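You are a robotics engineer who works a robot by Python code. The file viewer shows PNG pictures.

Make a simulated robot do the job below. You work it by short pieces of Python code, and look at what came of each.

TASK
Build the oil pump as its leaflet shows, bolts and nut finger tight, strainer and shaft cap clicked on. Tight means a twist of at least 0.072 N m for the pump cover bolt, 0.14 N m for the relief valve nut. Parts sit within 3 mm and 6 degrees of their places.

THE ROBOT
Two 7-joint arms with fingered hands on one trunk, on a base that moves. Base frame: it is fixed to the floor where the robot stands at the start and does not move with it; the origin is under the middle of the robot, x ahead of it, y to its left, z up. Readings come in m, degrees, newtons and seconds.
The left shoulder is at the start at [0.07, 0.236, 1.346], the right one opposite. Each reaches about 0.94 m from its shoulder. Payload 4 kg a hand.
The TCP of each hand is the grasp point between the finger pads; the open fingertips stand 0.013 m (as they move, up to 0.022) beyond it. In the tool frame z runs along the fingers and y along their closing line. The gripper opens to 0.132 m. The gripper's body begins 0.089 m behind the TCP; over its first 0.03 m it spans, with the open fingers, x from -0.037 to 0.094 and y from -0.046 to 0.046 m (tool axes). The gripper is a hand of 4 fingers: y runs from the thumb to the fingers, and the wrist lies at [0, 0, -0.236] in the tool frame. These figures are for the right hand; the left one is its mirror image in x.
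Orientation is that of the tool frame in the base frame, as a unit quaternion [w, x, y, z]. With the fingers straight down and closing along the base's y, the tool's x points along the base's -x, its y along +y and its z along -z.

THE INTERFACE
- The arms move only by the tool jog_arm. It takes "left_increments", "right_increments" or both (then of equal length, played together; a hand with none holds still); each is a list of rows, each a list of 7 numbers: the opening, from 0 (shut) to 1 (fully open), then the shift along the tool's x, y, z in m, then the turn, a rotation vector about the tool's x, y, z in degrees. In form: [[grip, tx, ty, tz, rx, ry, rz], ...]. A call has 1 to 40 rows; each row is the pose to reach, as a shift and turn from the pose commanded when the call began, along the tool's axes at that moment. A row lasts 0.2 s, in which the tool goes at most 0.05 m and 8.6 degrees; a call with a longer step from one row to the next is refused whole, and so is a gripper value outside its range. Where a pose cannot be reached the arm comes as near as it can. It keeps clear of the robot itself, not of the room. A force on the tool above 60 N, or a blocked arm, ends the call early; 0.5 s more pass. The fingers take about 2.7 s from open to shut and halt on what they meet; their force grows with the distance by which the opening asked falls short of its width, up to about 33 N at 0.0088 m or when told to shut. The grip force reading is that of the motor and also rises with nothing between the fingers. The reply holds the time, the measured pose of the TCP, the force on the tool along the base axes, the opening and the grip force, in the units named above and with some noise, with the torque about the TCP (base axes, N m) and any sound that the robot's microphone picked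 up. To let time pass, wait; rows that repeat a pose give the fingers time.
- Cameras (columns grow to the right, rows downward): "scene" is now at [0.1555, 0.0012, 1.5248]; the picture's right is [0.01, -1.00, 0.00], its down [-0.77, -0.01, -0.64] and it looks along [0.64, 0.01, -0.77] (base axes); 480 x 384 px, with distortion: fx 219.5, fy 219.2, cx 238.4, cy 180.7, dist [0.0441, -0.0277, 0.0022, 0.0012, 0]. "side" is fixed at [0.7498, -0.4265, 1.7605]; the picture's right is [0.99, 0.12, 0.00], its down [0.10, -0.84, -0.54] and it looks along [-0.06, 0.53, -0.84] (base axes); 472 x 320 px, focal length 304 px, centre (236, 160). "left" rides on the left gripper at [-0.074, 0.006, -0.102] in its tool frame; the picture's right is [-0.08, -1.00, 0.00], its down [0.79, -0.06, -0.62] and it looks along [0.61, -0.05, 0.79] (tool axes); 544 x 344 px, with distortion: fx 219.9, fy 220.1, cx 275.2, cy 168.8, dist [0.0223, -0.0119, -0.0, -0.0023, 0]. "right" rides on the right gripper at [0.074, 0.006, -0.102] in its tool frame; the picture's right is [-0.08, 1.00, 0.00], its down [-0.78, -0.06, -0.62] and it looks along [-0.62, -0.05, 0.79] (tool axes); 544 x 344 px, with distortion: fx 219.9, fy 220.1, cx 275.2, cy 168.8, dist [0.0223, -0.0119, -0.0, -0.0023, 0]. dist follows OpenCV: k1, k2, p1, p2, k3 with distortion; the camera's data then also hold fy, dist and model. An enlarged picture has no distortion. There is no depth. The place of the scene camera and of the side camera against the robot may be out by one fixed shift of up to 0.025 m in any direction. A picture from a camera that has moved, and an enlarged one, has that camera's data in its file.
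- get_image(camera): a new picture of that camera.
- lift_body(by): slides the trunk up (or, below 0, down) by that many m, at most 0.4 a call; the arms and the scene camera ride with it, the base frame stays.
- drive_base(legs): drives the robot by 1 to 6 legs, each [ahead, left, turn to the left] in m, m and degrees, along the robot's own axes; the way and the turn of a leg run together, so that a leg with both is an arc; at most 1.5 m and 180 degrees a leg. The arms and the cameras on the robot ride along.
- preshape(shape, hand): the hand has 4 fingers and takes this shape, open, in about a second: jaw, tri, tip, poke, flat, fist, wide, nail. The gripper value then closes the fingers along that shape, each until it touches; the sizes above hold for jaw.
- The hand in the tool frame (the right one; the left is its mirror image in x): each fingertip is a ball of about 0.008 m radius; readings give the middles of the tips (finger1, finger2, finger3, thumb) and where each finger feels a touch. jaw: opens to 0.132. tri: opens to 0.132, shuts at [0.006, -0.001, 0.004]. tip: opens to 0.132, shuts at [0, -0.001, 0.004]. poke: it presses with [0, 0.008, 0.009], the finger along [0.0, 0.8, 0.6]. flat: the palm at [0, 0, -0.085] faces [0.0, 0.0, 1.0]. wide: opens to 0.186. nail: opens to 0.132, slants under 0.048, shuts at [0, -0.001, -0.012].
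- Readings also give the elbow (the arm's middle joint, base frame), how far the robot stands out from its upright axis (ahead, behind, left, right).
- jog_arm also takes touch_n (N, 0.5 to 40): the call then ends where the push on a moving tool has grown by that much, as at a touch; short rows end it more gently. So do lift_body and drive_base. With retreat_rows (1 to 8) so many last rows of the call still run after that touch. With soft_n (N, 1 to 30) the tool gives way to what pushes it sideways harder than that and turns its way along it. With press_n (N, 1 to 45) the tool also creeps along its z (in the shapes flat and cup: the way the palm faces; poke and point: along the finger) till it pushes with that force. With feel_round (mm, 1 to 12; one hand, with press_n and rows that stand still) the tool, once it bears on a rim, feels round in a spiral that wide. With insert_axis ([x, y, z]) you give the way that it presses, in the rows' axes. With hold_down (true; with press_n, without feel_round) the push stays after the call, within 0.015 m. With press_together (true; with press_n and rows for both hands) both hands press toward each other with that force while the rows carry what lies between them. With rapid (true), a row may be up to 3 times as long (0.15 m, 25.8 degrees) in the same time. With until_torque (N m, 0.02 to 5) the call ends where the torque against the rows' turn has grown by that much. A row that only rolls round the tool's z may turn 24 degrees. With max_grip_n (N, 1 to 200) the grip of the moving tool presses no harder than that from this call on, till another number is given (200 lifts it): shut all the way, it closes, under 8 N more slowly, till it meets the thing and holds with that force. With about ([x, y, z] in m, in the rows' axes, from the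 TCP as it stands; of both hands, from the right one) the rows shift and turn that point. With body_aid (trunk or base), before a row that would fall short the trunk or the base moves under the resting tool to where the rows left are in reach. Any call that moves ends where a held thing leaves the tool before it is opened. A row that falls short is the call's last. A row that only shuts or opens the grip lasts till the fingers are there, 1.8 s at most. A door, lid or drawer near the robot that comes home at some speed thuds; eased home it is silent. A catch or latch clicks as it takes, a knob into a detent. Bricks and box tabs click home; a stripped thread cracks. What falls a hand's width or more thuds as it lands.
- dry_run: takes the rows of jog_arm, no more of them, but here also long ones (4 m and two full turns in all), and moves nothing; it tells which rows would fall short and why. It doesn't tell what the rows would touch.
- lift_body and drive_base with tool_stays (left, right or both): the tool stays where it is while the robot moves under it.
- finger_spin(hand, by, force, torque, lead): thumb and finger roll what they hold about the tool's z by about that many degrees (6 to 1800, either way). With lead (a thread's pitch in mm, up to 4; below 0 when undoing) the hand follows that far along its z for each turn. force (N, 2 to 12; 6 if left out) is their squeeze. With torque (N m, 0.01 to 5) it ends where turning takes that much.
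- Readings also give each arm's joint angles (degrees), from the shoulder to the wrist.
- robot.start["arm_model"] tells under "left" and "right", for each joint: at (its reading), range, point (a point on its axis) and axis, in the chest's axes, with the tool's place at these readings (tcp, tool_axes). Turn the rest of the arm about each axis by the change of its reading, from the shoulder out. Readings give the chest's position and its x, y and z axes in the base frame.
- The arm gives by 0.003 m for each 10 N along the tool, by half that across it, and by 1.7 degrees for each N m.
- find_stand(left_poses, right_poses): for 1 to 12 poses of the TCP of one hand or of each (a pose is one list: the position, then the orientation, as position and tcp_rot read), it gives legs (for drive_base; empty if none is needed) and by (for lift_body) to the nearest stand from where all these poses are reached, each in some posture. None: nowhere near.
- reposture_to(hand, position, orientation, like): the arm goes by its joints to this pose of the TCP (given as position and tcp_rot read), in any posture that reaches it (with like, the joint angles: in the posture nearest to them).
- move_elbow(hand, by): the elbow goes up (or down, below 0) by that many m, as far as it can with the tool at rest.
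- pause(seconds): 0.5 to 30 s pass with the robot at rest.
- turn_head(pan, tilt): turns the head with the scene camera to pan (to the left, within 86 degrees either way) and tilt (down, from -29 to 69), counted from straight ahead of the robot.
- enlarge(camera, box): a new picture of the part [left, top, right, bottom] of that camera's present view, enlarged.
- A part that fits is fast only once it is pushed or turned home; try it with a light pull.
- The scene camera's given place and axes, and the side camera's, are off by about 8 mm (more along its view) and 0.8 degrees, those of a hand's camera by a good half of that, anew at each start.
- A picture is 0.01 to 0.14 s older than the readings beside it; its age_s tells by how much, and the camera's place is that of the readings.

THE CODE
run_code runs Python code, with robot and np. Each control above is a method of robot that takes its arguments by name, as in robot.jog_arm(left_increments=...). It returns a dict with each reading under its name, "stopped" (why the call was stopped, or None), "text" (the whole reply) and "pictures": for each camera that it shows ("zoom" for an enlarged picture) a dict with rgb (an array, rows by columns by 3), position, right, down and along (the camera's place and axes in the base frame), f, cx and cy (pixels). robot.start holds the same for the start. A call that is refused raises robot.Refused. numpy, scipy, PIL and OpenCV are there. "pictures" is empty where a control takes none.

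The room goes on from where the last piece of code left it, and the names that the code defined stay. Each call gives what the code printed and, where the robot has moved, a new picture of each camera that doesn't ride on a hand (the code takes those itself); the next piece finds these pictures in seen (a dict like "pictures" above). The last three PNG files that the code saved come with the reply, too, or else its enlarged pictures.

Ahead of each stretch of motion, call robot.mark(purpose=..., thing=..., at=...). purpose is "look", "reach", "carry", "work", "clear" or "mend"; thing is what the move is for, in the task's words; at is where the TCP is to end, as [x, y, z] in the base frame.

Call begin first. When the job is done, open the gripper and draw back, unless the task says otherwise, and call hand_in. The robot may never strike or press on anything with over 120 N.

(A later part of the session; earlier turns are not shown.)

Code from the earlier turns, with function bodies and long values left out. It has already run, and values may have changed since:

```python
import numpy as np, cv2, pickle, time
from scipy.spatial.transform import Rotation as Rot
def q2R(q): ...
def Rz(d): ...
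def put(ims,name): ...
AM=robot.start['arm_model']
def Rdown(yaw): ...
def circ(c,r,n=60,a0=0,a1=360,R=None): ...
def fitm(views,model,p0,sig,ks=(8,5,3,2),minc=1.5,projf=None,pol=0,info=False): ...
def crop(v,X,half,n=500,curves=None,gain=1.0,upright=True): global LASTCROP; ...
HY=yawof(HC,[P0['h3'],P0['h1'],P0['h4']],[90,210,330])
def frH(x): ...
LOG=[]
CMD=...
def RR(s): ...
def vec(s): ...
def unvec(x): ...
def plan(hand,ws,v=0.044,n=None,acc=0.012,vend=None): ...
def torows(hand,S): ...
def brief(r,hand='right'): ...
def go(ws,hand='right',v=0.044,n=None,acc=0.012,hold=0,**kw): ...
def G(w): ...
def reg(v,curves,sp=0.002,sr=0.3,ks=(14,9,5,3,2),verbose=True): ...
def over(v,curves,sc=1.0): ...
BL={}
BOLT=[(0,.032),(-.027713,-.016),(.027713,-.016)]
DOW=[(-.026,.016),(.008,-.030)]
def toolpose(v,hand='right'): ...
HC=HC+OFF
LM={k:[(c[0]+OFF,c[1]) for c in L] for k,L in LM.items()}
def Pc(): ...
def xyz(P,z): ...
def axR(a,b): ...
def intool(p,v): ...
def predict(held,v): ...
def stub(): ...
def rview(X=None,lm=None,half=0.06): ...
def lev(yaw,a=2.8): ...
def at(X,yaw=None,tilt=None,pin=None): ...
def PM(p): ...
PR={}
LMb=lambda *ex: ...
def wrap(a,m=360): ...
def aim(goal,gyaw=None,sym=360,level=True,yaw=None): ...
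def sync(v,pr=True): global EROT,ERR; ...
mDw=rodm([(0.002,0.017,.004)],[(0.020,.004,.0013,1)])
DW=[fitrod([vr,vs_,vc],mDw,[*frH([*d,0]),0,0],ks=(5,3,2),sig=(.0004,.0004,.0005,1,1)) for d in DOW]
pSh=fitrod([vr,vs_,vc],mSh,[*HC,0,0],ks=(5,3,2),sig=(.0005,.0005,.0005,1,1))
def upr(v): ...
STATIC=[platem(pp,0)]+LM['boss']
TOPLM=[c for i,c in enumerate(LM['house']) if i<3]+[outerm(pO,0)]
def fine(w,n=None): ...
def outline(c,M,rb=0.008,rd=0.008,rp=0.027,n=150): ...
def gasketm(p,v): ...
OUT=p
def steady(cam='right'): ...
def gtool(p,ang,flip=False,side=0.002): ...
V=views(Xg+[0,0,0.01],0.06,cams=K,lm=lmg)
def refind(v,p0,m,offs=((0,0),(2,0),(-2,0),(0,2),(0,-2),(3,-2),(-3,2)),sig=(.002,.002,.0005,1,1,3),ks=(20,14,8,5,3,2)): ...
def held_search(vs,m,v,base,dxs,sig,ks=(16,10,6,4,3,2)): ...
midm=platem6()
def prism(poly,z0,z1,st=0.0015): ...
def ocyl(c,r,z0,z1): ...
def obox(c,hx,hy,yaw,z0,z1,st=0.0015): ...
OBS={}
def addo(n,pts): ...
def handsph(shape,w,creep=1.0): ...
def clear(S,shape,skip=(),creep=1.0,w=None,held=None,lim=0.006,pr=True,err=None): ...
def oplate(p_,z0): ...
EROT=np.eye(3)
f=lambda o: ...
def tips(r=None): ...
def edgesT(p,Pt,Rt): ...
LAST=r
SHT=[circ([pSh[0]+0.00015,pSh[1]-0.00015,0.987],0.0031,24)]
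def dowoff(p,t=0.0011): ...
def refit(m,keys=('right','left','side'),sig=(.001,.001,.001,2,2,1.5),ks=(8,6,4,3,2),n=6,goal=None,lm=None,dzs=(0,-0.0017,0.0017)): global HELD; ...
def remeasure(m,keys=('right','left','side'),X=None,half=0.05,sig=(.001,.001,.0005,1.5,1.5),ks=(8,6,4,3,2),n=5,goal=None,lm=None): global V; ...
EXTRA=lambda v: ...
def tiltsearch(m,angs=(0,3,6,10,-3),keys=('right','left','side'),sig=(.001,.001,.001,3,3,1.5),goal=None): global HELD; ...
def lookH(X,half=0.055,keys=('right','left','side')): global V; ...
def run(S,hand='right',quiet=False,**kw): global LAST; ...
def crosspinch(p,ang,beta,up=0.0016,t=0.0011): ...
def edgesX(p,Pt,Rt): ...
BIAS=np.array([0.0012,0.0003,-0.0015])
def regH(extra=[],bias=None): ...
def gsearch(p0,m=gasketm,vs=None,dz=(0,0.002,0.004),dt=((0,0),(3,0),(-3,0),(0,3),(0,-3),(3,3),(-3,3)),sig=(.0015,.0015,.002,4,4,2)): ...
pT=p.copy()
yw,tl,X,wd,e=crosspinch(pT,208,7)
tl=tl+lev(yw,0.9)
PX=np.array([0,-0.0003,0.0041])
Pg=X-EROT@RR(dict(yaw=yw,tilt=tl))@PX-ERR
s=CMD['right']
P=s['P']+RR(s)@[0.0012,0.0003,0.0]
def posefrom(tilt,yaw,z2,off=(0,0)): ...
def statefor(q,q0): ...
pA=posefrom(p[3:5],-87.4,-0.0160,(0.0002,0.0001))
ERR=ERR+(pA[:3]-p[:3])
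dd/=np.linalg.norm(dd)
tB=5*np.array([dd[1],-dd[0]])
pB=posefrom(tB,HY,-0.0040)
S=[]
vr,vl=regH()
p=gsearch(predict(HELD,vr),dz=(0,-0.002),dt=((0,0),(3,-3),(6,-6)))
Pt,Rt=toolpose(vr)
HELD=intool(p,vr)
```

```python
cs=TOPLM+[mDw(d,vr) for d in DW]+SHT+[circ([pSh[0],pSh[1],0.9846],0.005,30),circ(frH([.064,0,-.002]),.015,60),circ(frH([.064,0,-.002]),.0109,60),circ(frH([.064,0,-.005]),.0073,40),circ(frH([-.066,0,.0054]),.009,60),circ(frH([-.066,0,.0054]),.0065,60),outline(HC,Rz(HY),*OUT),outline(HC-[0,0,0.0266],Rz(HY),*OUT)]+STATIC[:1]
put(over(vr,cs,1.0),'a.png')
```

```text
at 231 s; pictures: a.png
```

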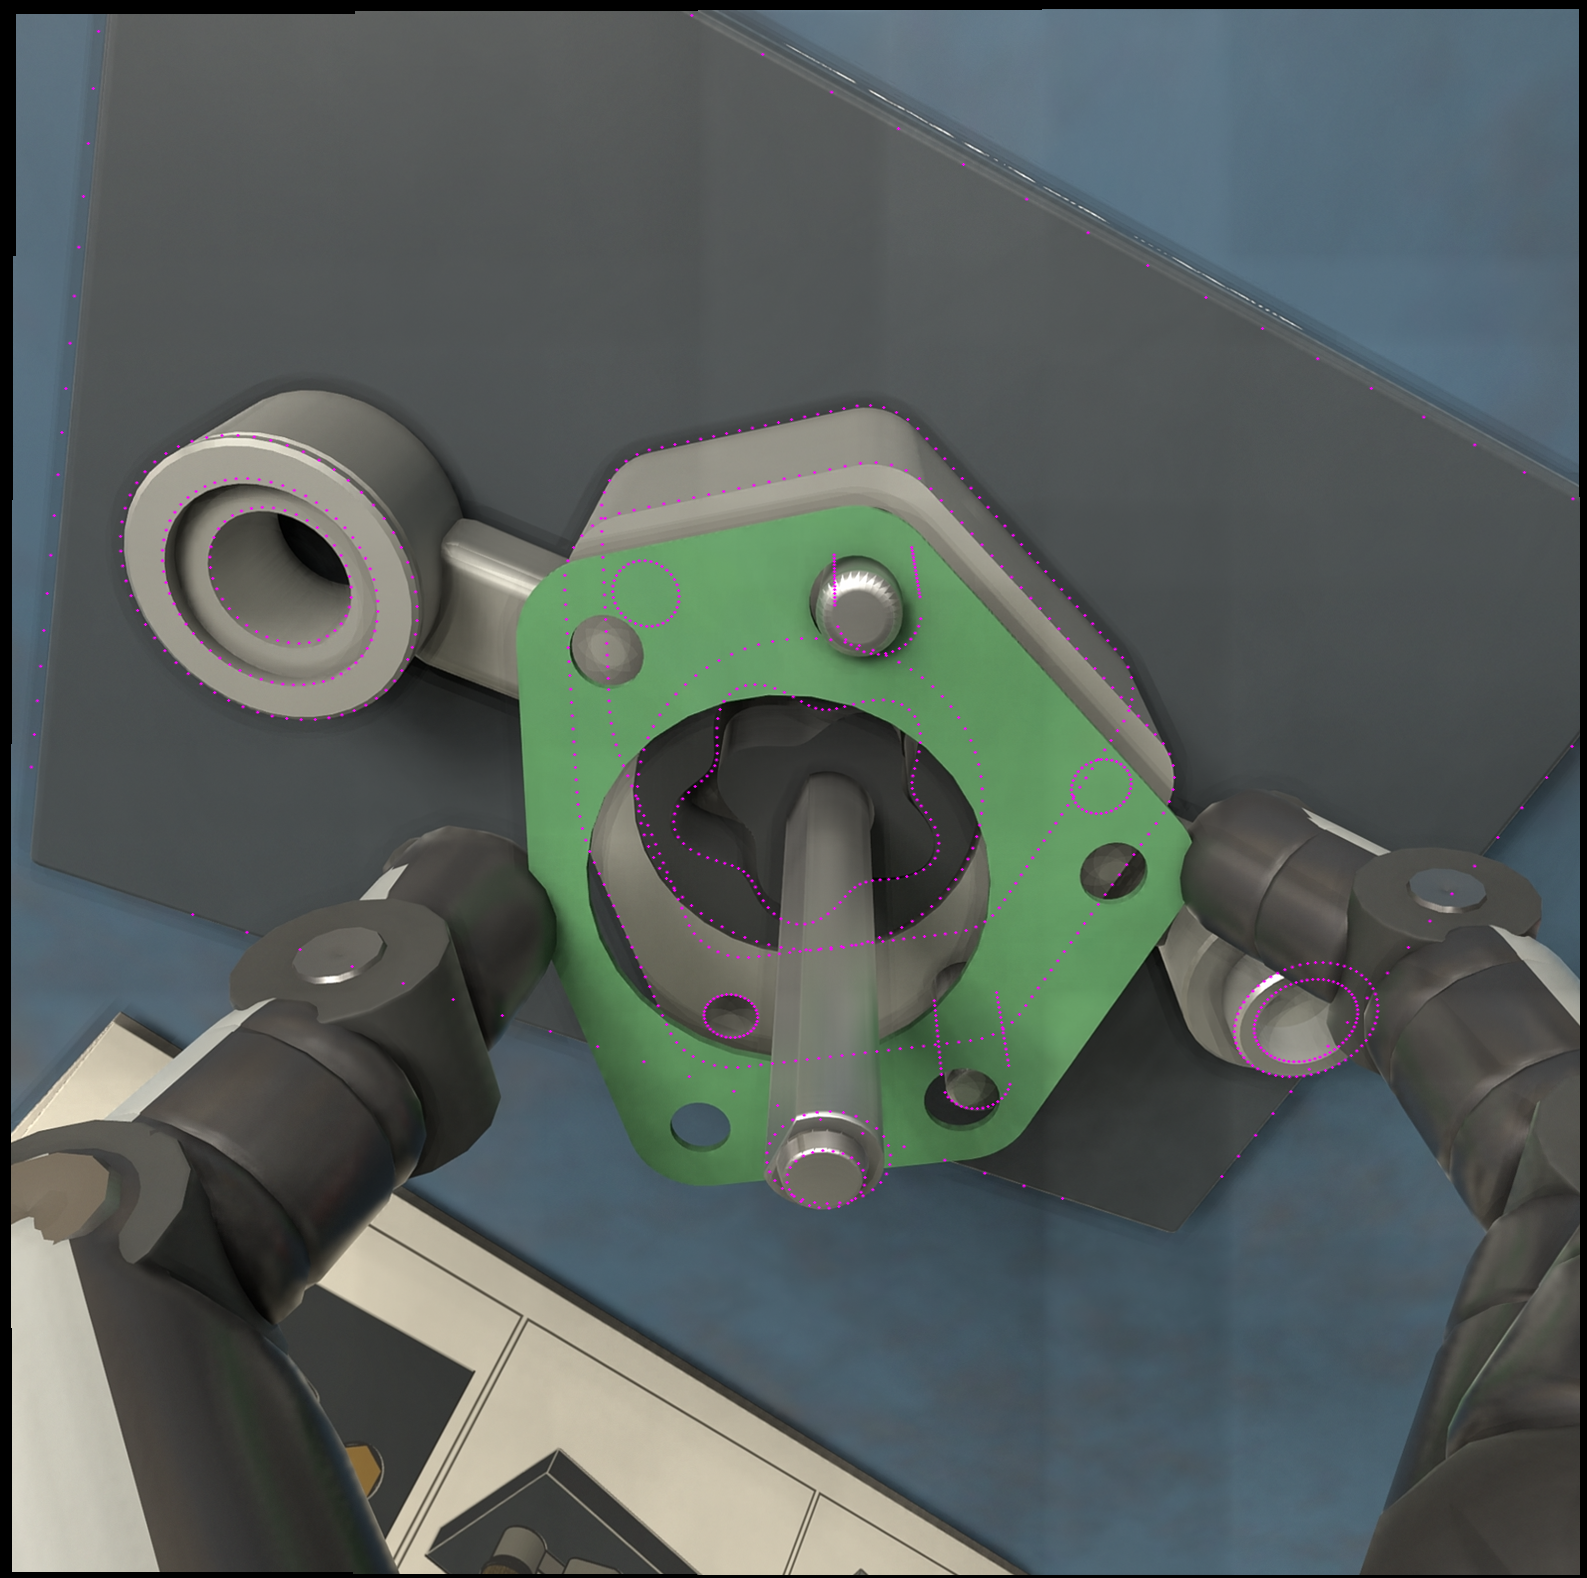

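```python
HOUSE=[outline(HC-[0,0,0.0266],Rz(HY),*OUT,n=120),outline(HC-[0,0,0.0005],Rz(HY),*OUT,n=120),circ(frH([.064,0,-.002]),.0105,60),circ(frH([.064,0,-.0025]),.0148,60),circ(frH([.064,0,-.005]),.0072,40),circ(frH([-.066,0,.0054]),.0065,40),circ(frH([-.066,0,.0050]),.009,40)]
def regH(extra=[],bias=None,pr=True):
    vr=V['right']; best=None
    cs=HOUSE+TOPLM+extra
    for d in ((0,0,0),(0,0,-1.3),(0,0,1.3),(1.2,0,0),(-1.2,0,0),(0,1.2,0),(0,-1.2,0)):
        vr['adj']=np.zeros(6); vr['adj'][:3]=np.array(LAST['right_position'])+(BIAS if bias is None else bias)+np.array(d)*0.001-toolpose(vr)[0]
        q=reg(vr,cs,0.001,0.15,(10,6,4,3,2),verbose=False)
        if best is None or q[0][0]>best[0][0][0]: best=(q,vr['adj'].copy())
    vr['adj']=best[1]; sync(vr,False)
    if pr: print('reg',best[0],'ERR',np.round(ERR*1000,1),'vs reading',np.round((toolpose(vr)[0]-LAST['right_position'])*1000,1))
    return vr,V['left']
vr,vl=regH(); p=gsearch(predict(HELD,vr),dz=(0,),dt=((0,0),)); o=dowoff(p)
pB=posefrom(tB*0.5,HY,-0.0017); dowoff(pB)
w=statefor(pB,p); d=w['P']-Pc(); w['P']=Pc()+d*[0.85,0.85,1]; print(d*1000); w.pop('g')
fine(w,n=4)
lookH(xyz(HC,0.94)); vr,vl=regH()
p=gsearch(predict(HELD,vr),dz=(0,),dt=((0,0),(2,-2))); dowoff(p); Pt,Rt=toolpose(vr); HELD=intool(p,vr); edgesX(p,Pt,Rt); brief(LAST)
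put([crop(vr,D[:3]+[0,0,0.02],0.009,400,gain=1.8,curves=[mDw(D,vr)]) for D in DW]+[crop(vl,DW[0][:3]+[0,0,0.02],0.014,400,gain=1.6)],'a.png')
```

```text
reg [(0.24, 0.33)] ERR [ 2.1 -0.4 -2.6] vs reading [ 1.9  0.7 -2.4]
found [  0.8331   0.3054   0.9444   3.6069  -4.5523 -88.0788] [(0.6, 0.15)]
holes - dowel tops mm [[0.61, -1.91, 1.24], [0.67, -1.9, -4.66]]
holes - dowel tops mm [[-0.06, 0.36, 0.9], [-0.0, -0.01, -1.7]]
[-0.4477  2.2702  1.2264]
reg [(0.23, 0.55)] ERR [ 1.6  0.9 -2.1] vs reading [ 1.4  0.6 -2.4]
found [  0.832    0.3086   0.9462   1.4014  -1.8895 -87.9356] [(0.65, 0.19)]
holes - dowel tops mm [[-0.46, 1.38, 1.3], [-0.51, 1.13, -1.16]]
top edges in tool [array([ 0.8, 33.6,  4.1]), array([  1.3, -35.8,   3.3])]
t232.2 right pos [0.8275 0.3141 0.9522] d [0.2 0.4 0.3] yaw 30.6 tilt [-1.9  5.1] F [0.1, 0.0, -0.8] T [0.02, -0.01, 0.01] w 0.0653 gf 1.9 q [ 101   -9 -127   61  -63   32   41]  
   | right_touch: [-, [-0.0005, 0.0341, 0.0047], -, [-0.0003, -0.035, 0.0038]]
   | right joints allow a turn about the tool's z of: [140.0, -230.0]
at 232 s; pictures: scene, side, a.png
```

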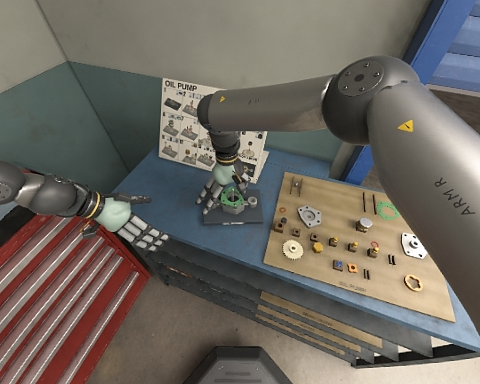

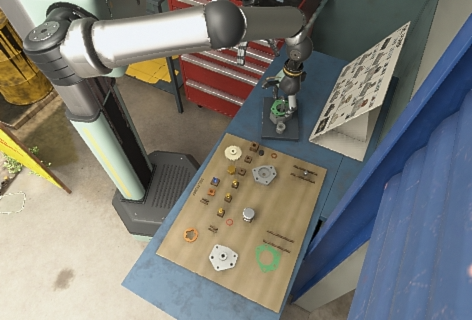

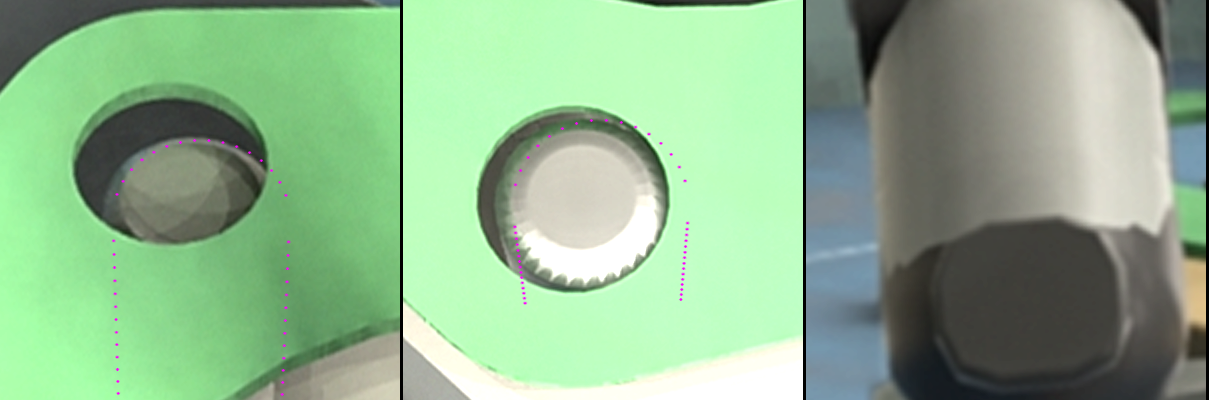

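```python
fine(dict(P=Pc()+[0.0002,-0.0003,-0.0008]),n=2)
def gstate():
    global p,HELD,vr,vl,Pt,Rt
    lookH(xyz(HC,0.94)); vr,vl=regH()
    p=gsearch(predict(HELD,vr),dz=(0,),dt=((0,0),(2,-2))); o=dowoff(p); Pt,Rt=toolpose(vr); HELD=intool(p,vr); edgesX(p,Pt,Rt); brief(LAST)
    put([crop(vr,D[:3]+[0,0,0.02],0.009,400,gain=1.5,curves=[mDw(D,vr)]) for D in DW]+[over(vl,[],0.7)],'a.png'); return o
o=gstate()
```

```text
reg [(0.24, 0.38)] ERR [ 1.5  0.5 -2.5] vs reading [ 2.1 -1.  -1.8]
found [  0.8321   0.3079   0.9449   1.2232  -1.7242 -87.9832] [(0.61, 0.15)]
holes - dowel tops mm [[-0.38, 0.65, -0.11], [-0.46, 0.43, -2.33]]
top edges in tool [array([ 0.8, 33.6,  4.3]), array([  1.4, -35.8,   3.3])]
t233.1 right pos [0.8269 0.315  0.9504] d [-0.6  1.6 -0.7] yaw 30.6 tilt [-1.9  5.1] F [-0.2, 0.4, -0.5] T [0.01, 0.0, 0.03] w 0.0653 gf 3.0 q [ 101   -8 -127   61  -63   32   41]  
   | right_touch: [-, [-0.0005, 0.034, 0.0046], -, [0.0002, -0.035, 0.0038]]
   | right joints allow a turn about the tool's z of: [140.0, -230.0]
at 233 s; pictures: scene, side, a.png
```

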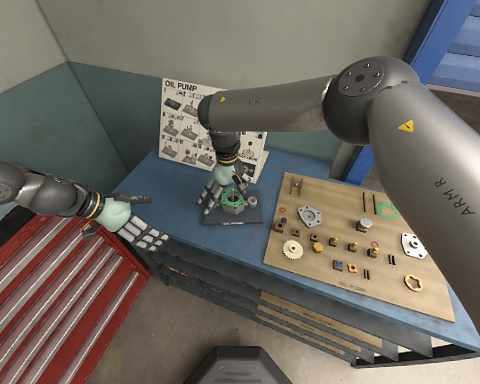

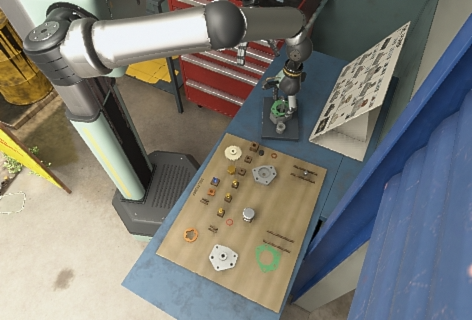

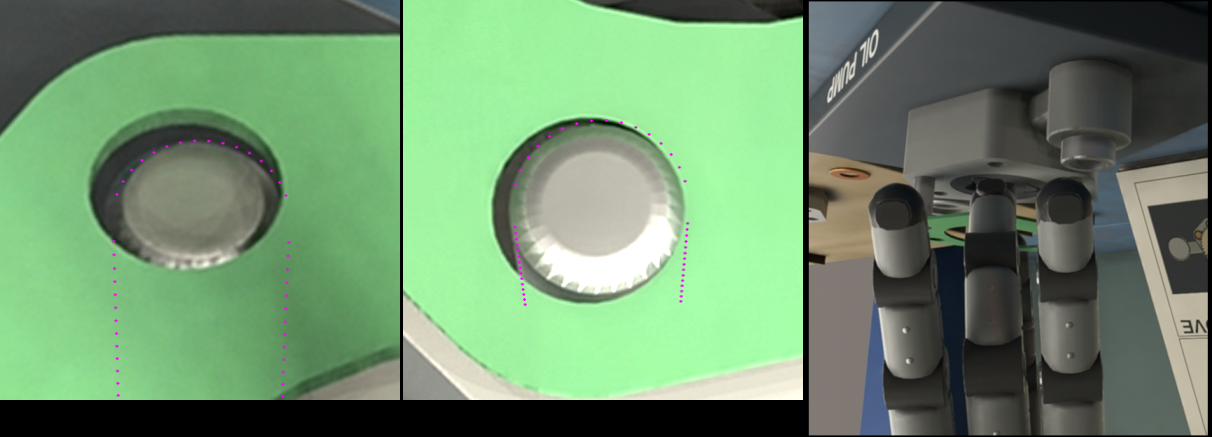

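```python
robot.mark(purpose='carry',thing='gasket',at=[0.828,0.313,0.936])
pB=posefrom(tB*0.1,HY,-0.0055,(-0.0003,0.0003))
w=statefor(pB,p); print((w['P']-Pc())*1000); w.pop('g')
fine(w,n=6)
o=gstate()
```

```text
[ 0.2204  0.0165 -4.0334]
reg [(0.24, 0.39)] ERR [ 1.2  0.2 -3. ] vs reading [ 1.1 -1.1 -0.3]
found [  0.8319   0.3075   0.9405   5.0335  -6.9345 -87.7355] [(0.65, 0.15)]
holes - dowel tops mm [[-0.77, 0.23, -1.39], [-0.21, 0.16, -10.01]]
top edges in tool [array([ 0.8, 33.6,  4.1]), array([  1.4, -35.8,   3.6])]
t234.6 right pos [0.8279 0.3147 0.9444] d [ 0.1  1.3 -2.7] yaw 30.9 tilt [-2.5  6.8] F [-0.2, 0.1, 0.2] T [-0.01, -0.02, 0.02] w 0.0652 gf 2.0 q [  98  -10 -126   56  -67   33   37]  
   | right_touch: [-, [-0.0002, 0.0346, 0.0058], -, [-0.0003, -0.0353, 0.0037]]
   | right joints allow a turn about the tool's z of: [150.0, -230.0]
at 235 s; pictures: scene, side, a.png
```

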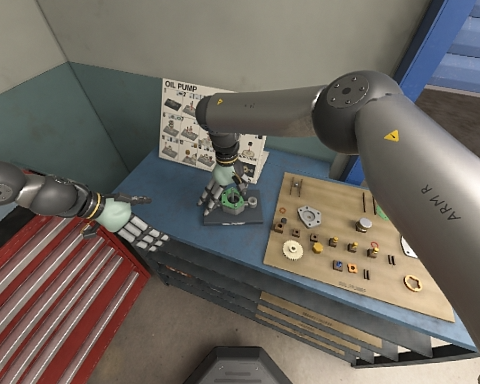

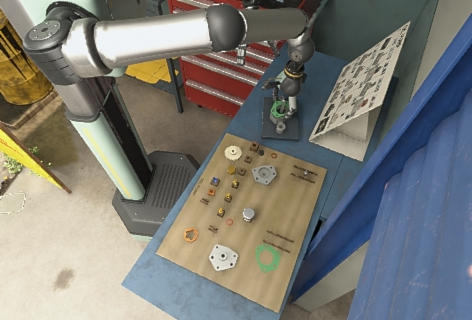

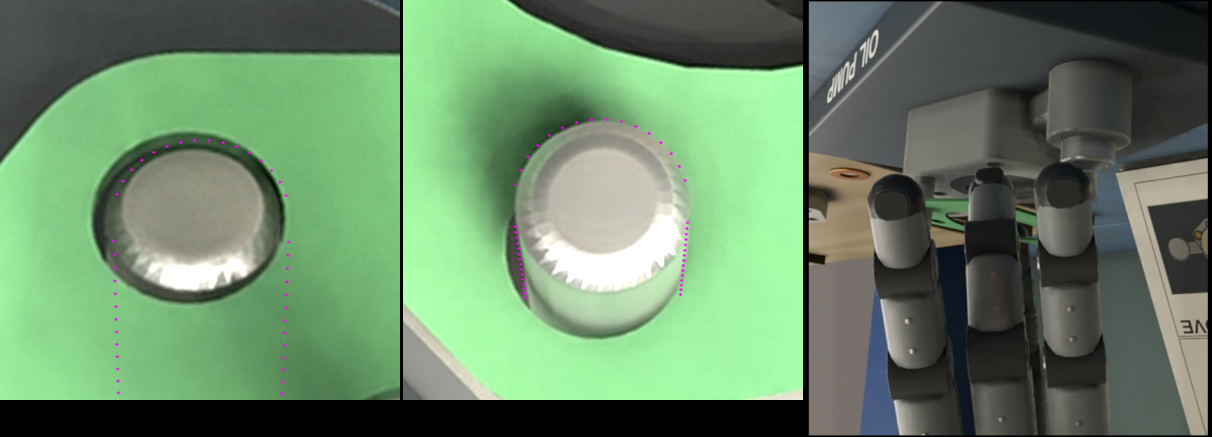

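```python
pB=posefrom(-tB*0.2,HY,-0.0052,(0.0001,-0.0001)); dowoff(pB)
w=statefor(pB,p); print((w['P']-Pc())*1000,w); w.pop('g')
print(AM['right']['range'])
S=plan('right',[w],v=0.01,n=7,acc=0.0005); clear(S,'tip',w=0.065,skip=('gT',),lim=0.006)
print(robot.dry_run(right_increments=torows('right',S))['text'].split('\n')[0])
r=run(S,quiet=True)
o=gstate()
```

```text
holes - dowel tops mm [[0.07, 0.26, -6.09], [0.09, -0.14, -5.2]]
[ 1.1889  0.3221 -0.3189] {'P': array([0.8289, 0.3138, 0.9468]), 'yaw': np.float64(30.603881271420832), 'tilt': array([-8.2219, 14.4059, -0.0375]), 'g': 0.49242424242424243}
[[-66.0, 170.0], [-23.0, 147.0], [-147.0, 147.0], [2.0, 144.0], [-84.0, 84.0], [-115.0, 115.0], [-172.0, 172.0]]
clearance: house/thumb 5.2 @0.2 | rows 7
every row is in reach
reg [(0.24, 0.66)] ERR [-1.8 -1.3 -2.8] vs reading [ 1.   0.2 -0.9]
found [  0.8306   0.307    0.9407  -0.9086   1.2645 -88.7686] [(0.61, 0.15)]
holes - dowel tops mm [[-1.55, -0.52, -6.12], [-2.13, -0.13, -4.68]]
top edges in tool [array([-1. , 34. ,  3.3]), array([  0.7, -35.3,   3.5])]
t237.4 right pos [0.8261 0.3122 0.9449] d [-2.8 -1.6 -1.9] yaw 30.8 tilt [-7.3 12.5] F [1.0, -0.3, 0.4] T [-0.02, 0.0, -0.02] w 0.0633 gf 1.6 q [  96  -22 -144   39  -68   54   31]  
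   | right_touch: [-, [0.0, 0.0336, 0.0056], -, [-0.0005, -0.0341, 0.0039]]
   | right hand out of reach, approached as far as the arm can: row 7 (row 7: joint 2, 3 at its end (1 is at the shoulder); short by 0.003 m and 2.0 degrees)
   | right joints allow a turn about the tool's z of: [140.0, -210.0]
at 237 s; pictures: scene, side, a.png
```

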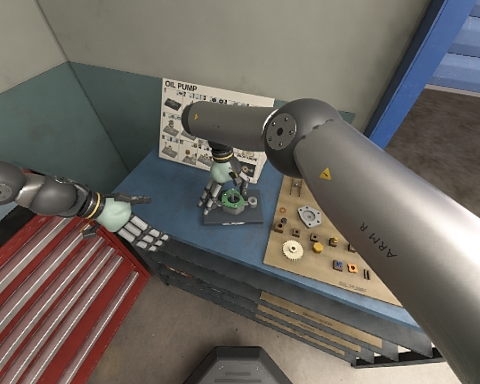

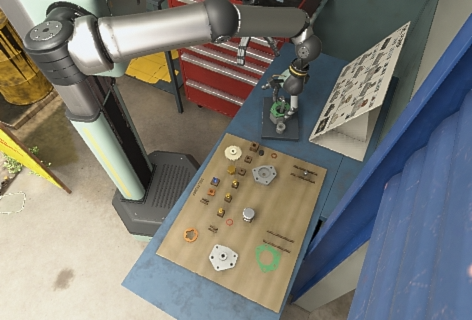

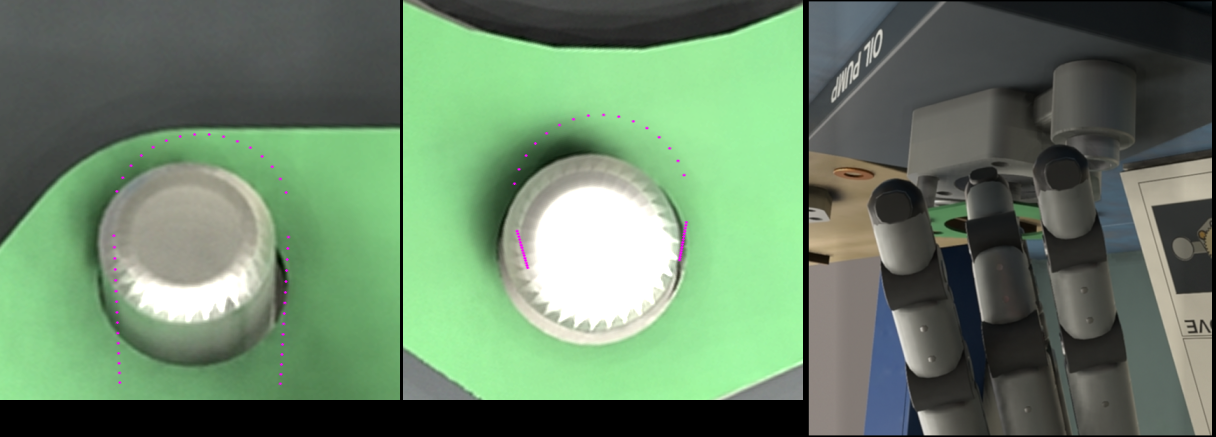

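```python
pB=posefrom(tB*0.7,HY,-0.0125); dowoff(pB)
Rn=PM(pB)@HELD[1].T; yw=np.degrees(np.arctan2(-Rn[1,0],-Rn[0,0])); tl=np.degrees(Rot.from_matrix(Rn@Rdown(yw).T).as_rotvec())
ERR=np.array([0.0013,0.0002,-0.0026]); w=dict(P=pB[:3]-Rn@HELD[0]-ERR,yaw=yw,tilt=tl); print(w,(w['P']-Pc())*1000)
S=plan('right',[w],v=0.01,n=6,acc=0.0005); clear(S,'tip',w=0.064,creep=0.6,skip=('gT',),lim=0.008); tips()
r=run(S,quiet=True)
lookH(xyz(HC,0.94)); vr,vl=regH()
p=gsearch(predict(HELD,vr),dz=(0,0.002),dt=((0,0),(3,-3),(-3,3))); o=dowoff(p); Pt,Rt=toolpose(vr); HELD=intool(p,vr); edgesX(p,Pt,Rt); brief(LAST)
put([over(vr,[gasketm(p,vr)],0.5),over(vl,[],1.3)],'a.png')
```

```text
holes - dowel tops mm [[-0.13, 0.25, -8.9], [-0.03, -0.09, -12.5]]
{'P': array([0.8274, 0.3125, 0.9414]), 'yaw': np.float64(31.874153643717715), 'tilt': array([-4.6646,  8.5375, -0.0465])} [-1.5921 -1.2973 -5.3953]
clearance: house/thumb 1.0 @6.0, house/finger 2.7 @6.0 | rows 6
tips [[97.1, -8.0], [39.4, 5.8], [96.8, -6.9], [-44.2, 3.8]]
t239.0 right pos [0.8239 0.3122 0.941 ] d [0. 0. 0.] yaw 31.7 tilt [-4.4  7.9] F [-0.5, -0.1, -0.4] T [-0.02, 0.0, 0.02] w 0.0657 gf 0.1 q [  98  -12 -129   54  -67   36   36] STOP: stopped in row 6 (right hand): the held thing left the tool; the commanded pose is now the measured one
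   | right joints allow a turn about the tool's z of: [150.0, -220.0]
   | stopped in row 6 (right hand): the held thing left the tool; the commanded pose is now the measured one
reg [(0.3, 0.54)] ERR [ 1.2 -0.7 -1. ] vs reading [ 1.2 -0.7 -1. ]
found [  0.8293   0.3073   0.9337  -3.9131  -3.4554 -88.0141] [(0.23, 0.18)]
holes - dowel tops mm [[-3.04, -0.12, -13.27], [-3.17, -0.35, -13.65]]
top edges in tool [array([-3.1, 34.4,  9.6]), array([ -0.1, -34.6,   3.8])]
t239.0 right pos [0.8239 0.3122 0.941 ] d [0. 0. 0.] yaw 31.7 tilt [-4.4  7.9] F [-0.5, -0.1, -0.4] T [-0.02, 0.0, 0.02] w 0.0657 gf 0.1 q [  98  -12 -129   54  -67   36   36] STOP: stopped in row 6 (right hand): the held thing left the tool; the commanded pose is now the measured one
   | right joints allow a turn about the tool's z of: [150.0, -220.0]
   | stopped in row 6 (right hand): the held thing left the tool; the commanded pose is now the measured one
at 239 s; pictures: scene, side, a.png
```

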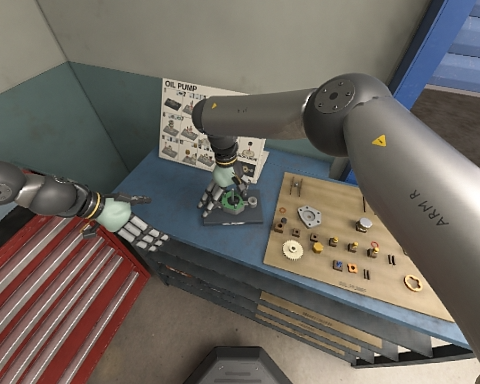

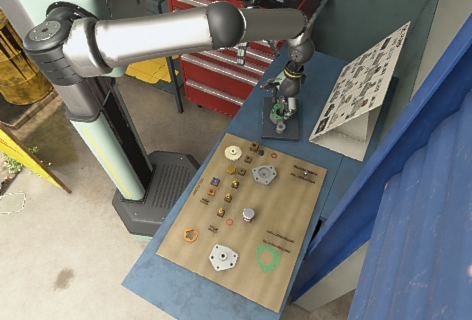

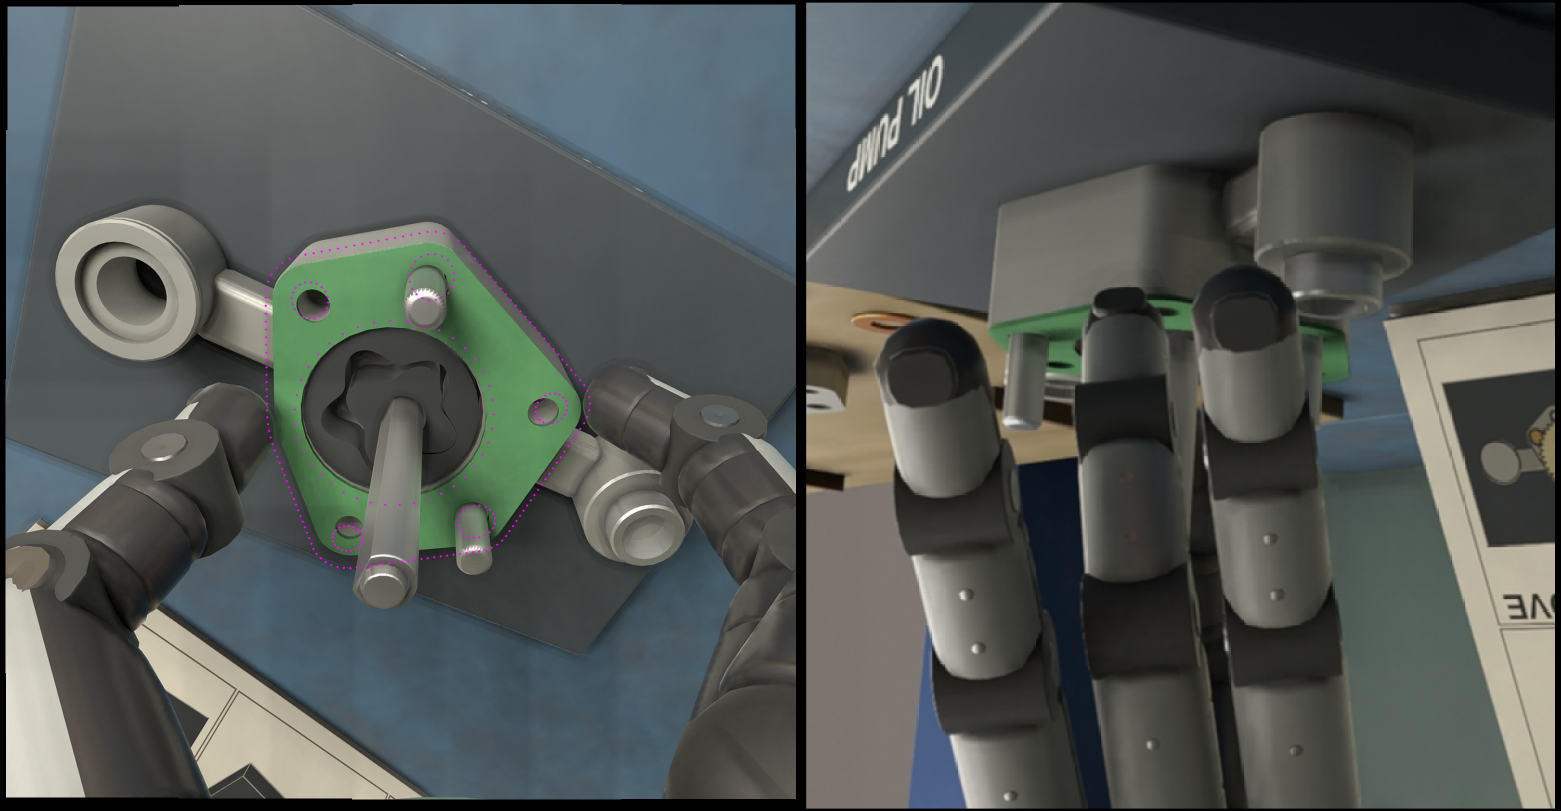

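```python
def run(S,hand='right',quiet=False,**kw):
    global LAST
    s0=dict(CMD[hand])
    r=robot.jog_arm(**{hand+'_increments':torows(hand,S)},**kw); LAST=r
    CMD[hand]=dict(S[-1]); CMD[hand]['P']=np.array(S[-1]['P'],float); st=r['stopped'] or ''; Pm=np.array(r[hand+'_position']); oor='out of reach' in r['text']
    if oor or 'is now the measured' in st or ('commanded pose' in st and 'row\'s line' not in st):
        R=q2R(r[hand+'_tcp_rot']); y0=S[-1]['yaw']; yw=y0+wrap(np.degrees(np.arctan2(-R[1,0],-R[0,0]))-y0)
        CMD[hand].update(P=Pm,yaw=float(yw),tilt=np.degrees(Rot.from_matrix(R@Rdown(yw).T).as_rotvec()))
    elif 'row\'s line' in st:
        A=[vec(s0)]+[vec(s) for s in S]; c=np.vstack([np.linspace(a,b,21) for a,b in zip(A,A[1:])])
        g=CMD[hand]['g']; CMD[hand]=unvec(c[np.linalg.norm(c[:,:3]-Pm,axis=1).argmin()]); CMD[hand]['g']=g
    LOG.append((hand,dict(CMD[hand]),r))
    if not quiet or r['stopped'] or oor: brief(r,hand)
    return r
p,q=fitm([vr,vl],gasketm,np.r_[HC+[0,0,0.0011],0,0,HY],(.001,.001,.001,2,2,2),ks=(8,6,4,3,2)); print('gasket',(p[:3]-HC)*1000,p[3:],q)
pG1=p; OBS.pop('gT',None)
# centre of mass of the mid plate in its own axes
g=prism(outline([0,0,0],np.eye(3),*OUT,n=60)[0],0,0,0.0005)[:,:2]; t=np.full(len(g),13.)
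t[np.linalg.norm(g-[.0022,0],axis=1)<.0207]=5
for c_,r_ in [(b,.0035) for b in BOLT]+[(d,.00435) for d in DOW]+[((0,0),.0055)]: t[np.linalg.norm(g-c_,axis=1)<r_]=0
com=(g*t[:,None]).sum(0)/t.sum(); print('com',com*1000,'vol cm3',t.sum()*0.25/1000,'side',com@[np.sin(np.radians(123.5)),-np.cos(np.radians(123.5))]*1000)
for flip in (True,False):
    yw,tl,X,wd=gtool(PR['mid'],123.5,flip,side=-0.001)
    s=dict(P=at(xyz(X,0.9016),yw,[0,0,0],np.array([0,-0.0005,0])),yaw=yw,tilt=lev(yw,0.7),g=G(0.082))
    for cr in (0,0.5,1): print(flip,round(yw,1),wd,cr,[(k,round(float(d)*1000,1)) for k,(d,i) in sorted(clear([s],'tip',pr=False,creep=cr,lim=0.012).items(),key=lambda x:x[1][0])[:5]])
put([over(vr,[gasketm(p,vr)],0.5)],'a.png')
```

```text
gasket [0.1527 0.7067 0.5832] [ -0.0749  -0.4527 -87.8917] [(0.48, 0.31), (0.24, 0.58)]
com [-2.6187 -1.2226] vol cm3 40.774 side -2.858526615810279
True -68.1 0.07335277669011042 0 [(('mid', 'thumb'), 2.8), (('mid', 'finger'), 4.1), (('blk_d2', 'thumb'), 9.8), (('railA1', 'idle'), 11.5)]
True -68.1 0.07335277669011042 0.5 [(('railA1', 'idle'), 1.1), (('mid', 'thumb'), 2.8), (('mid', 'finger'), 4.1), (('blk_d2', 'thumb'), 9.8)]
True -68.1 0.07335277669011042 1 [(('railA1', 'idle'), -2.2), (('mid', 'thumb'), 2.8), (('mid', 'finger'), 4.1), (('blk_d2', 'thumb'), 9.8)]
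False 111.9 0.07335277669011042 0 [(('b1', 'idle'), -6.3), (('nut', 'idle'), -2.5), (('mid', 'thumb'), 2.8), (('blk_b1', 'idle'), 3.5), (('mid', 'finger'), 4.1)]
False 111.9 0.07335277669011042 0.5 [(('b1', 'idle'), -6.3), (('nut', 'idle'), -5.4), (('blk_b1', 'idle'), -3.9), (('blk_d2', 'idle'), 2.6), (('mid', 'thumb'), 2.8)]
False 111.9 0.07335277669011042 1 [(('blk_d2', 'idle'), -8.1), (('b1', 'idle'), -6.3), (('nut', 'idle'), -5.4), (('blk_b1', 'idle'), -3.9), (('mid', 'thumb'), 2.8)]
at 239 s; pictures: a.png
```

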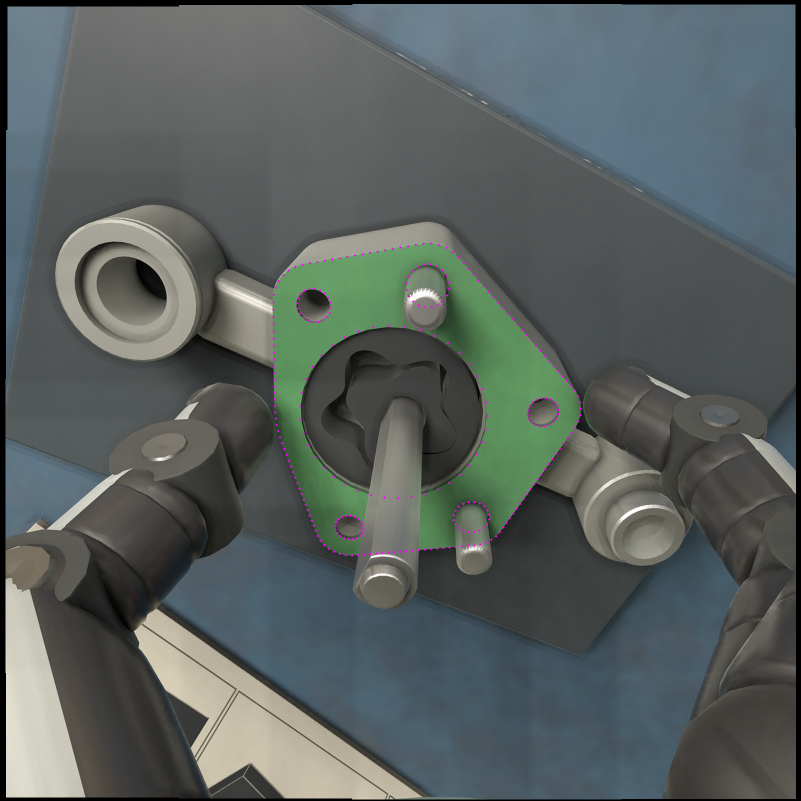

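```python
addo('gask1',oplate(np.r_[HC+[0,0,0.0011],0,0,HY],0.925))
yw,tl,X,wd=gtool(PR['mid'],123.5,True,side=-0.0029); tl=lev(yw,0.6)
ERR=np.array([0.0,-0.0005,-0.001]); EROT=np.eye(3); PM0=np.array([0,-0.0005,0])
Pg=at(xyz(X,0.9016),yw,tl,PM0); P=Pc()
ws=[dict(P=P+[0.003,-0.002,0.03],g=G(0.078),tilt=[-1,2,0],b=0.015),dict(P=np.array([0.828,0.305,1.022]),yaw=22,tilt=[0,0,0],g=G(0.084),b=0.02),dict(P=np.array([0.81,0.2,1.015]),yaw=-20,b=0.05),dict(P=xyz(Pg,0.955),yaw=yw,tilt=tl,b=0.03),dict(P=xyz(Pg,0.921))]
S=plan('right',ws,acc=0.009); clear(S,'tip',creep=0,lim=0.012)
print(robot.dry_run(right_increments=torows('right',S))['text'].split('\n')[0])
robot.mark(purpose='clear',thing='gasket',at=[0.828,0.305,1.02])
robot.mark(purpose='reach',thing='mid plate',at=[float(x) for x in Pg])
r=run(S); tips()
steady()
v=rview([PR['mid'][:3],BL['d2'][:3],BL['d1'][:3]],LMb(),0.06); sync(v); print(v['q'])
p=refind(v,PR['mid'],midm,sig=(.002,.002,.0003,0,0,3),offs=((0,0),))
Pt,Rt=toolpose(v); yw,tl_,X,wd=gtool(p,123.5,True,side=-0.0029); print('pinch middle in tool',(X-Pt)@Rt*1000,yw)
put([over(v,[midm(p,v)]+LMb(),0.5)],'a.png')
```

```text
clearance: gask1/thumb 1.6 @0.2, house/thumb 2.6 @0.2, gask1/finger 5.1 @0.2, house/finger 5.9 @0.2, mid/thumb 10.6 @19.0 | rows 19
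every row is in reach
t243.9 right pos [0.7945 0.0585 0.9193] d [ 0.7 -1.3 -1.7] yaw -67.7 tilt [ 0.4 -0.4] F [1.2, 0.2, -0.1] T [0.01, 0.04, 0.0] w 0.0814 gf 0.1 q [  96   38 -116   94  -67    3  124]  
   | right joints allow a turn about the tool's z of: [50.0, -300.0]
tips [[103.0, -13.2], [50.2, 4.2], [101.7, -11.9], [-50.9, 3.7]]
tool [0.7952 0.0585 0.919 ] ERR [ 1.36 -1.33 -1.98] [-0.13  0.2   0.2 ]
[(0.66, 0.25)]
found [ 0.7914  0.0615  0.9002  0.      0.     78.4981] [(0.74, 0.14)]
pinch middle in tool [ 1.3156 -1.5656 18.8102] -68.00190257353707
at 244 s; pictures: scene, side, a.png
```

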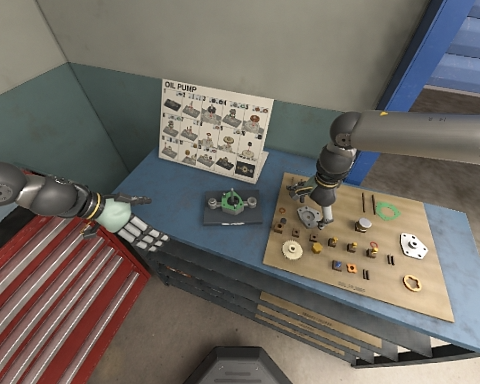

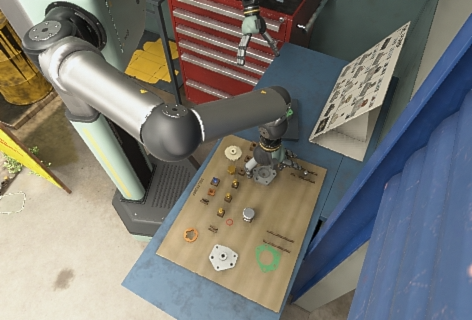

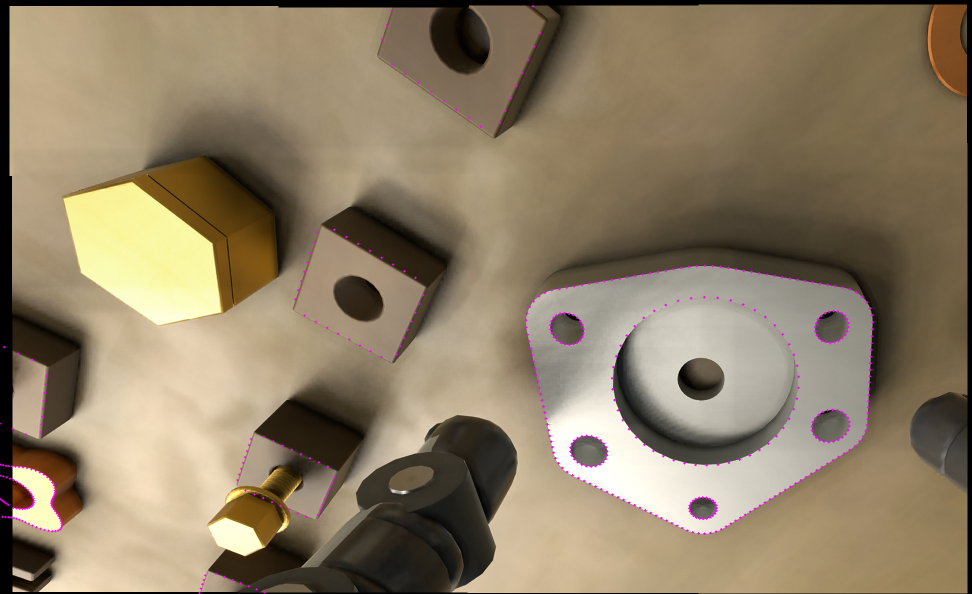

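```python
PR['mid']=p; ERR=ERR*0.7+np.array([0.0005,-0.0005,-0.0015])*0.3
Pg=at(xyz(X,0.9019),CMD['right']['yaw'],tl,PM0); print((Pg-Pc())*1000)
r=go(dict(P=Pg,g=G(0.082)),acc=0.003,v=0.005,touch_n=3,quiet=True)
steady()
v=rview([PR['mid'][:3],BL['d2'][:3],BL['d1'][:3]],LMb(),0.06); sync(v); Pt,Rt=toolpose(v); e=(X-Pt)@Rt; print('pinch middle in tool',e*1000)
assert abs(e[0])<0.002 and abs(e[1]+0.0005)<0.002 and e[2]<0.0028
s=CMD['right']; r=run([dict(s,g=G(0.074)),dict(s,g=G(0.062)),dict(s,g=G(0.062))],max_grip_n=12); tips()
steady()
v=rview([PR['mid'][:3],BL['d2'][:3],BL['d1'][:3]],LMb('mid'),0.06); sync(v)
p=refind(v,PR['mid'],midm,sig=(.002,.002,.0005,1,1,3),offs=((0,0),)); HELD=intool(p,v); print(HELD[0]*1000)
put([over(v,[midm(p,v)],0.4)],'a.png')
```

```text
[ -1.1099   0.5989 -17.262 ]
tool [0.7953 0.0598 0.9021] ERR [ 2.57 -0.61 -1.59] [-0.14  0.24  0.18]
pinch middle in tool [ 0.115  -2.0501  1.93  ]
t247.4 right pos [0.7955 0.0601 0.9017] d [ 2.8 -0.3 -2. ] yaw -68.0 tilt [ 0.3 -0.4] F [0.1, 0.0, 0.9] T [-0.02, -0.02, 0.01] w 0.0671 gf 12.0 q [  95   36 -118   93  -65    2  124]  
   | left_mean force: [0.01, -0.01, 0.0]
   | right_mean force: [0.03, 0.19, -0.09]
   | right_touch: [-, [0.0001, 0.0347, 0.005], -, [-0.0009, -0.0393, 0.0036]]
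   | right joints allow a turn about the tool's z of: [50.0, -300.0]
tips [[88.1, -2.0], [39.4, 4.6], [89.3, -0.2], [-44.7, 3.5]]
tool [0.7959 0.0607 0.9033] ERR [ 3.11  0.27 -0.45] [0.01 0.04 0.23]
found [ 0.7917  0.0621  0.9015  0.0802 -0.0277 78.4526] [(0.69, 0.16)]
[ 2.8419 -3.2989  1.717 ]
at 247 s; pictures: scene, side, a.png
```

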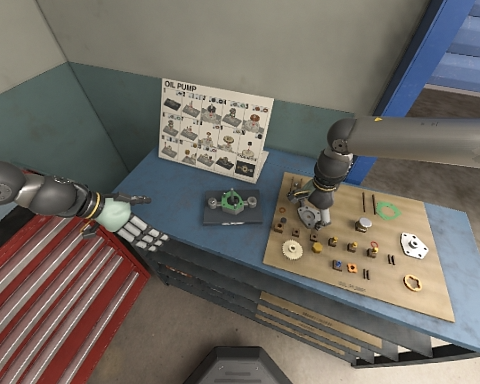

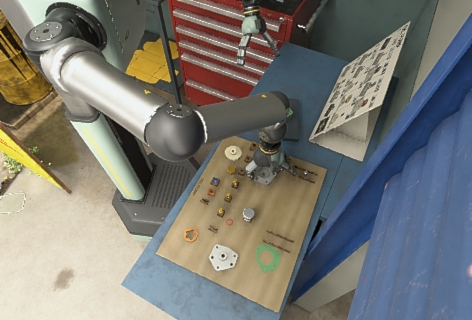

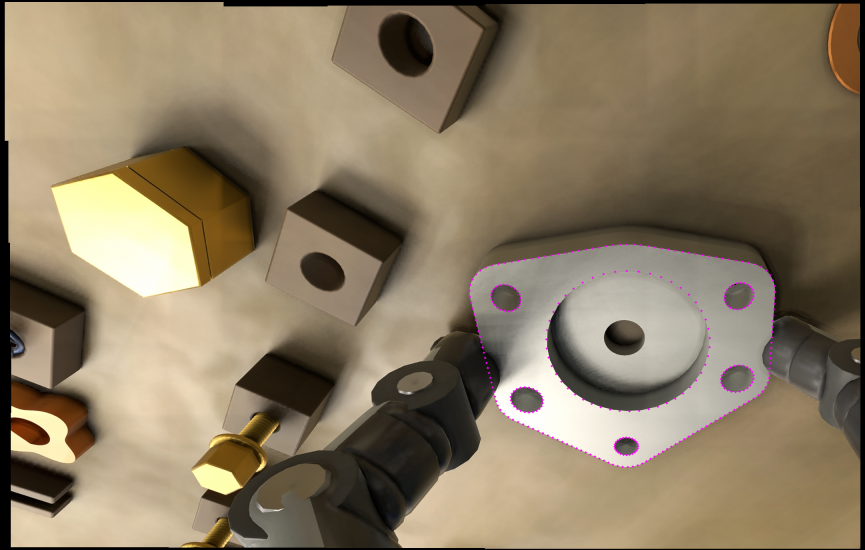

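```python
robot.mark(purpose='carry',thing='mid plate',at=[0.83,0.307,0.941])
LM.pop('mid',None); OBS.pop('mid',None)
s=CMD['right']; S=[dict(s,P=s['P']+[0,0,z]) for z in (0.002,0.007,0.015,0.024,0.03,0.033)]
r=run(S); tips()
steady()
v=rview([PR['mid'][:3]+[0,0,0.03],BL['d2'][:3],BL['d1'][:3],BL['b1'][:3]],LMb(),0.06); sync(v)
p=held_search([v],midm,v,HELD,[(0,0,0),(0,0,1.5)],(.002,.002,.002,3,3,3)); HELD=intool(p,v); print(HELD[0]*1000)
ERR=np.array([0.0012,0.0,-0.0018]); EROT=np.eye(3)
w=aim(xyz(HC,0.987+0.013+0.010),HY,yaw=126); print(w)
P=Pc()
ws=[dict(P=xyz(P,1.0)+[0.003,0.01,0],yaw=-50,b=0.04),dict(P=np.array([0.815,0.17,1.035]),yaw=25,b=0.06),dict(P=xyz(w['P'],1.032),yaw=w['yaw']-4,tilt=w['tilt'],b=0.012),dict(P=w['P'],yaw=w['yaw'])]
S=plan('right',ws,acc=0.01)
hp=np.vstack([outline([0,0,z],np.eye(3),*OUT,n=40)[0] for z in (0,-0.013)])@HELD[1].T+HELD[0]
clear(S,'tip',w=0.067,held=hp,lim=0.015)
print(robot.dry_run(right_increments=torows('right',S))['text'].split('\n')[0]); stub()
```

```text
t249.0 right pos [0.7929 0.0609 0.9345] d [ 0.2  0.5 -2.2] yaw -68.0 tilt [ 0.3 -0.4] F [-0.2, -0.4, -0.1] T [0.01, -0.03, 0.01] w 0.0772 gf 11.8 q [  98   38 -116   95  -68    4  125]  
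   | right_touch: [-, [0.0003, 0.0335, 0.0056], -, [-0.0005, -0.0386, 0.0042]]
   | right joints allow a turn about the tool's z of: [50.0, -300.0]
tips [[77.0, 2.9], [39.4, 4.6], [82.8, 3.4], [-45.6, 4.2]]
tool [0.7941 0.061  0.9356] ERR [ 1.37  0.59 -1.11] [0.14 0.02 0.22]
found [ 0.7899  0.0624  0.9342  0.1328  0.4224 78.4517] [(0.71, 0.16)]
[ 2.8316 -3.4213  1.4097]
{'P': array([0.8269, 0.3076, 1.0133]), 'yaw': np.float64(125.93236530858842), 'tilt': array([-0.4565,  0.8724,  0.0007])}
clearance: all over 15 mm | rows 29
every row is in reach
at 249 s; pictures: scene, side, a.png
```

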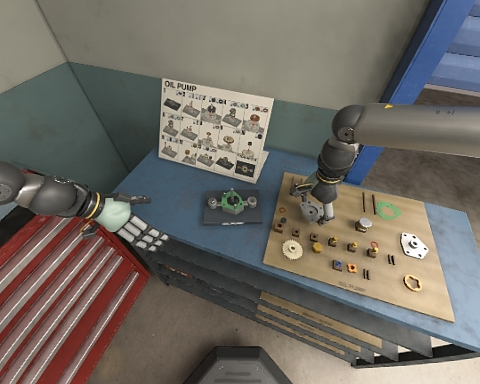

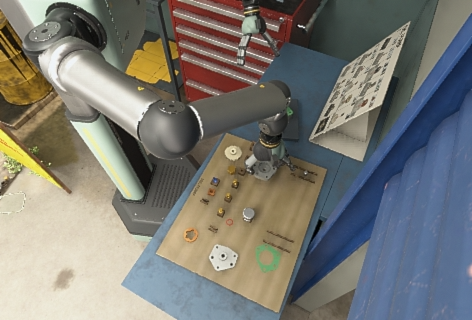

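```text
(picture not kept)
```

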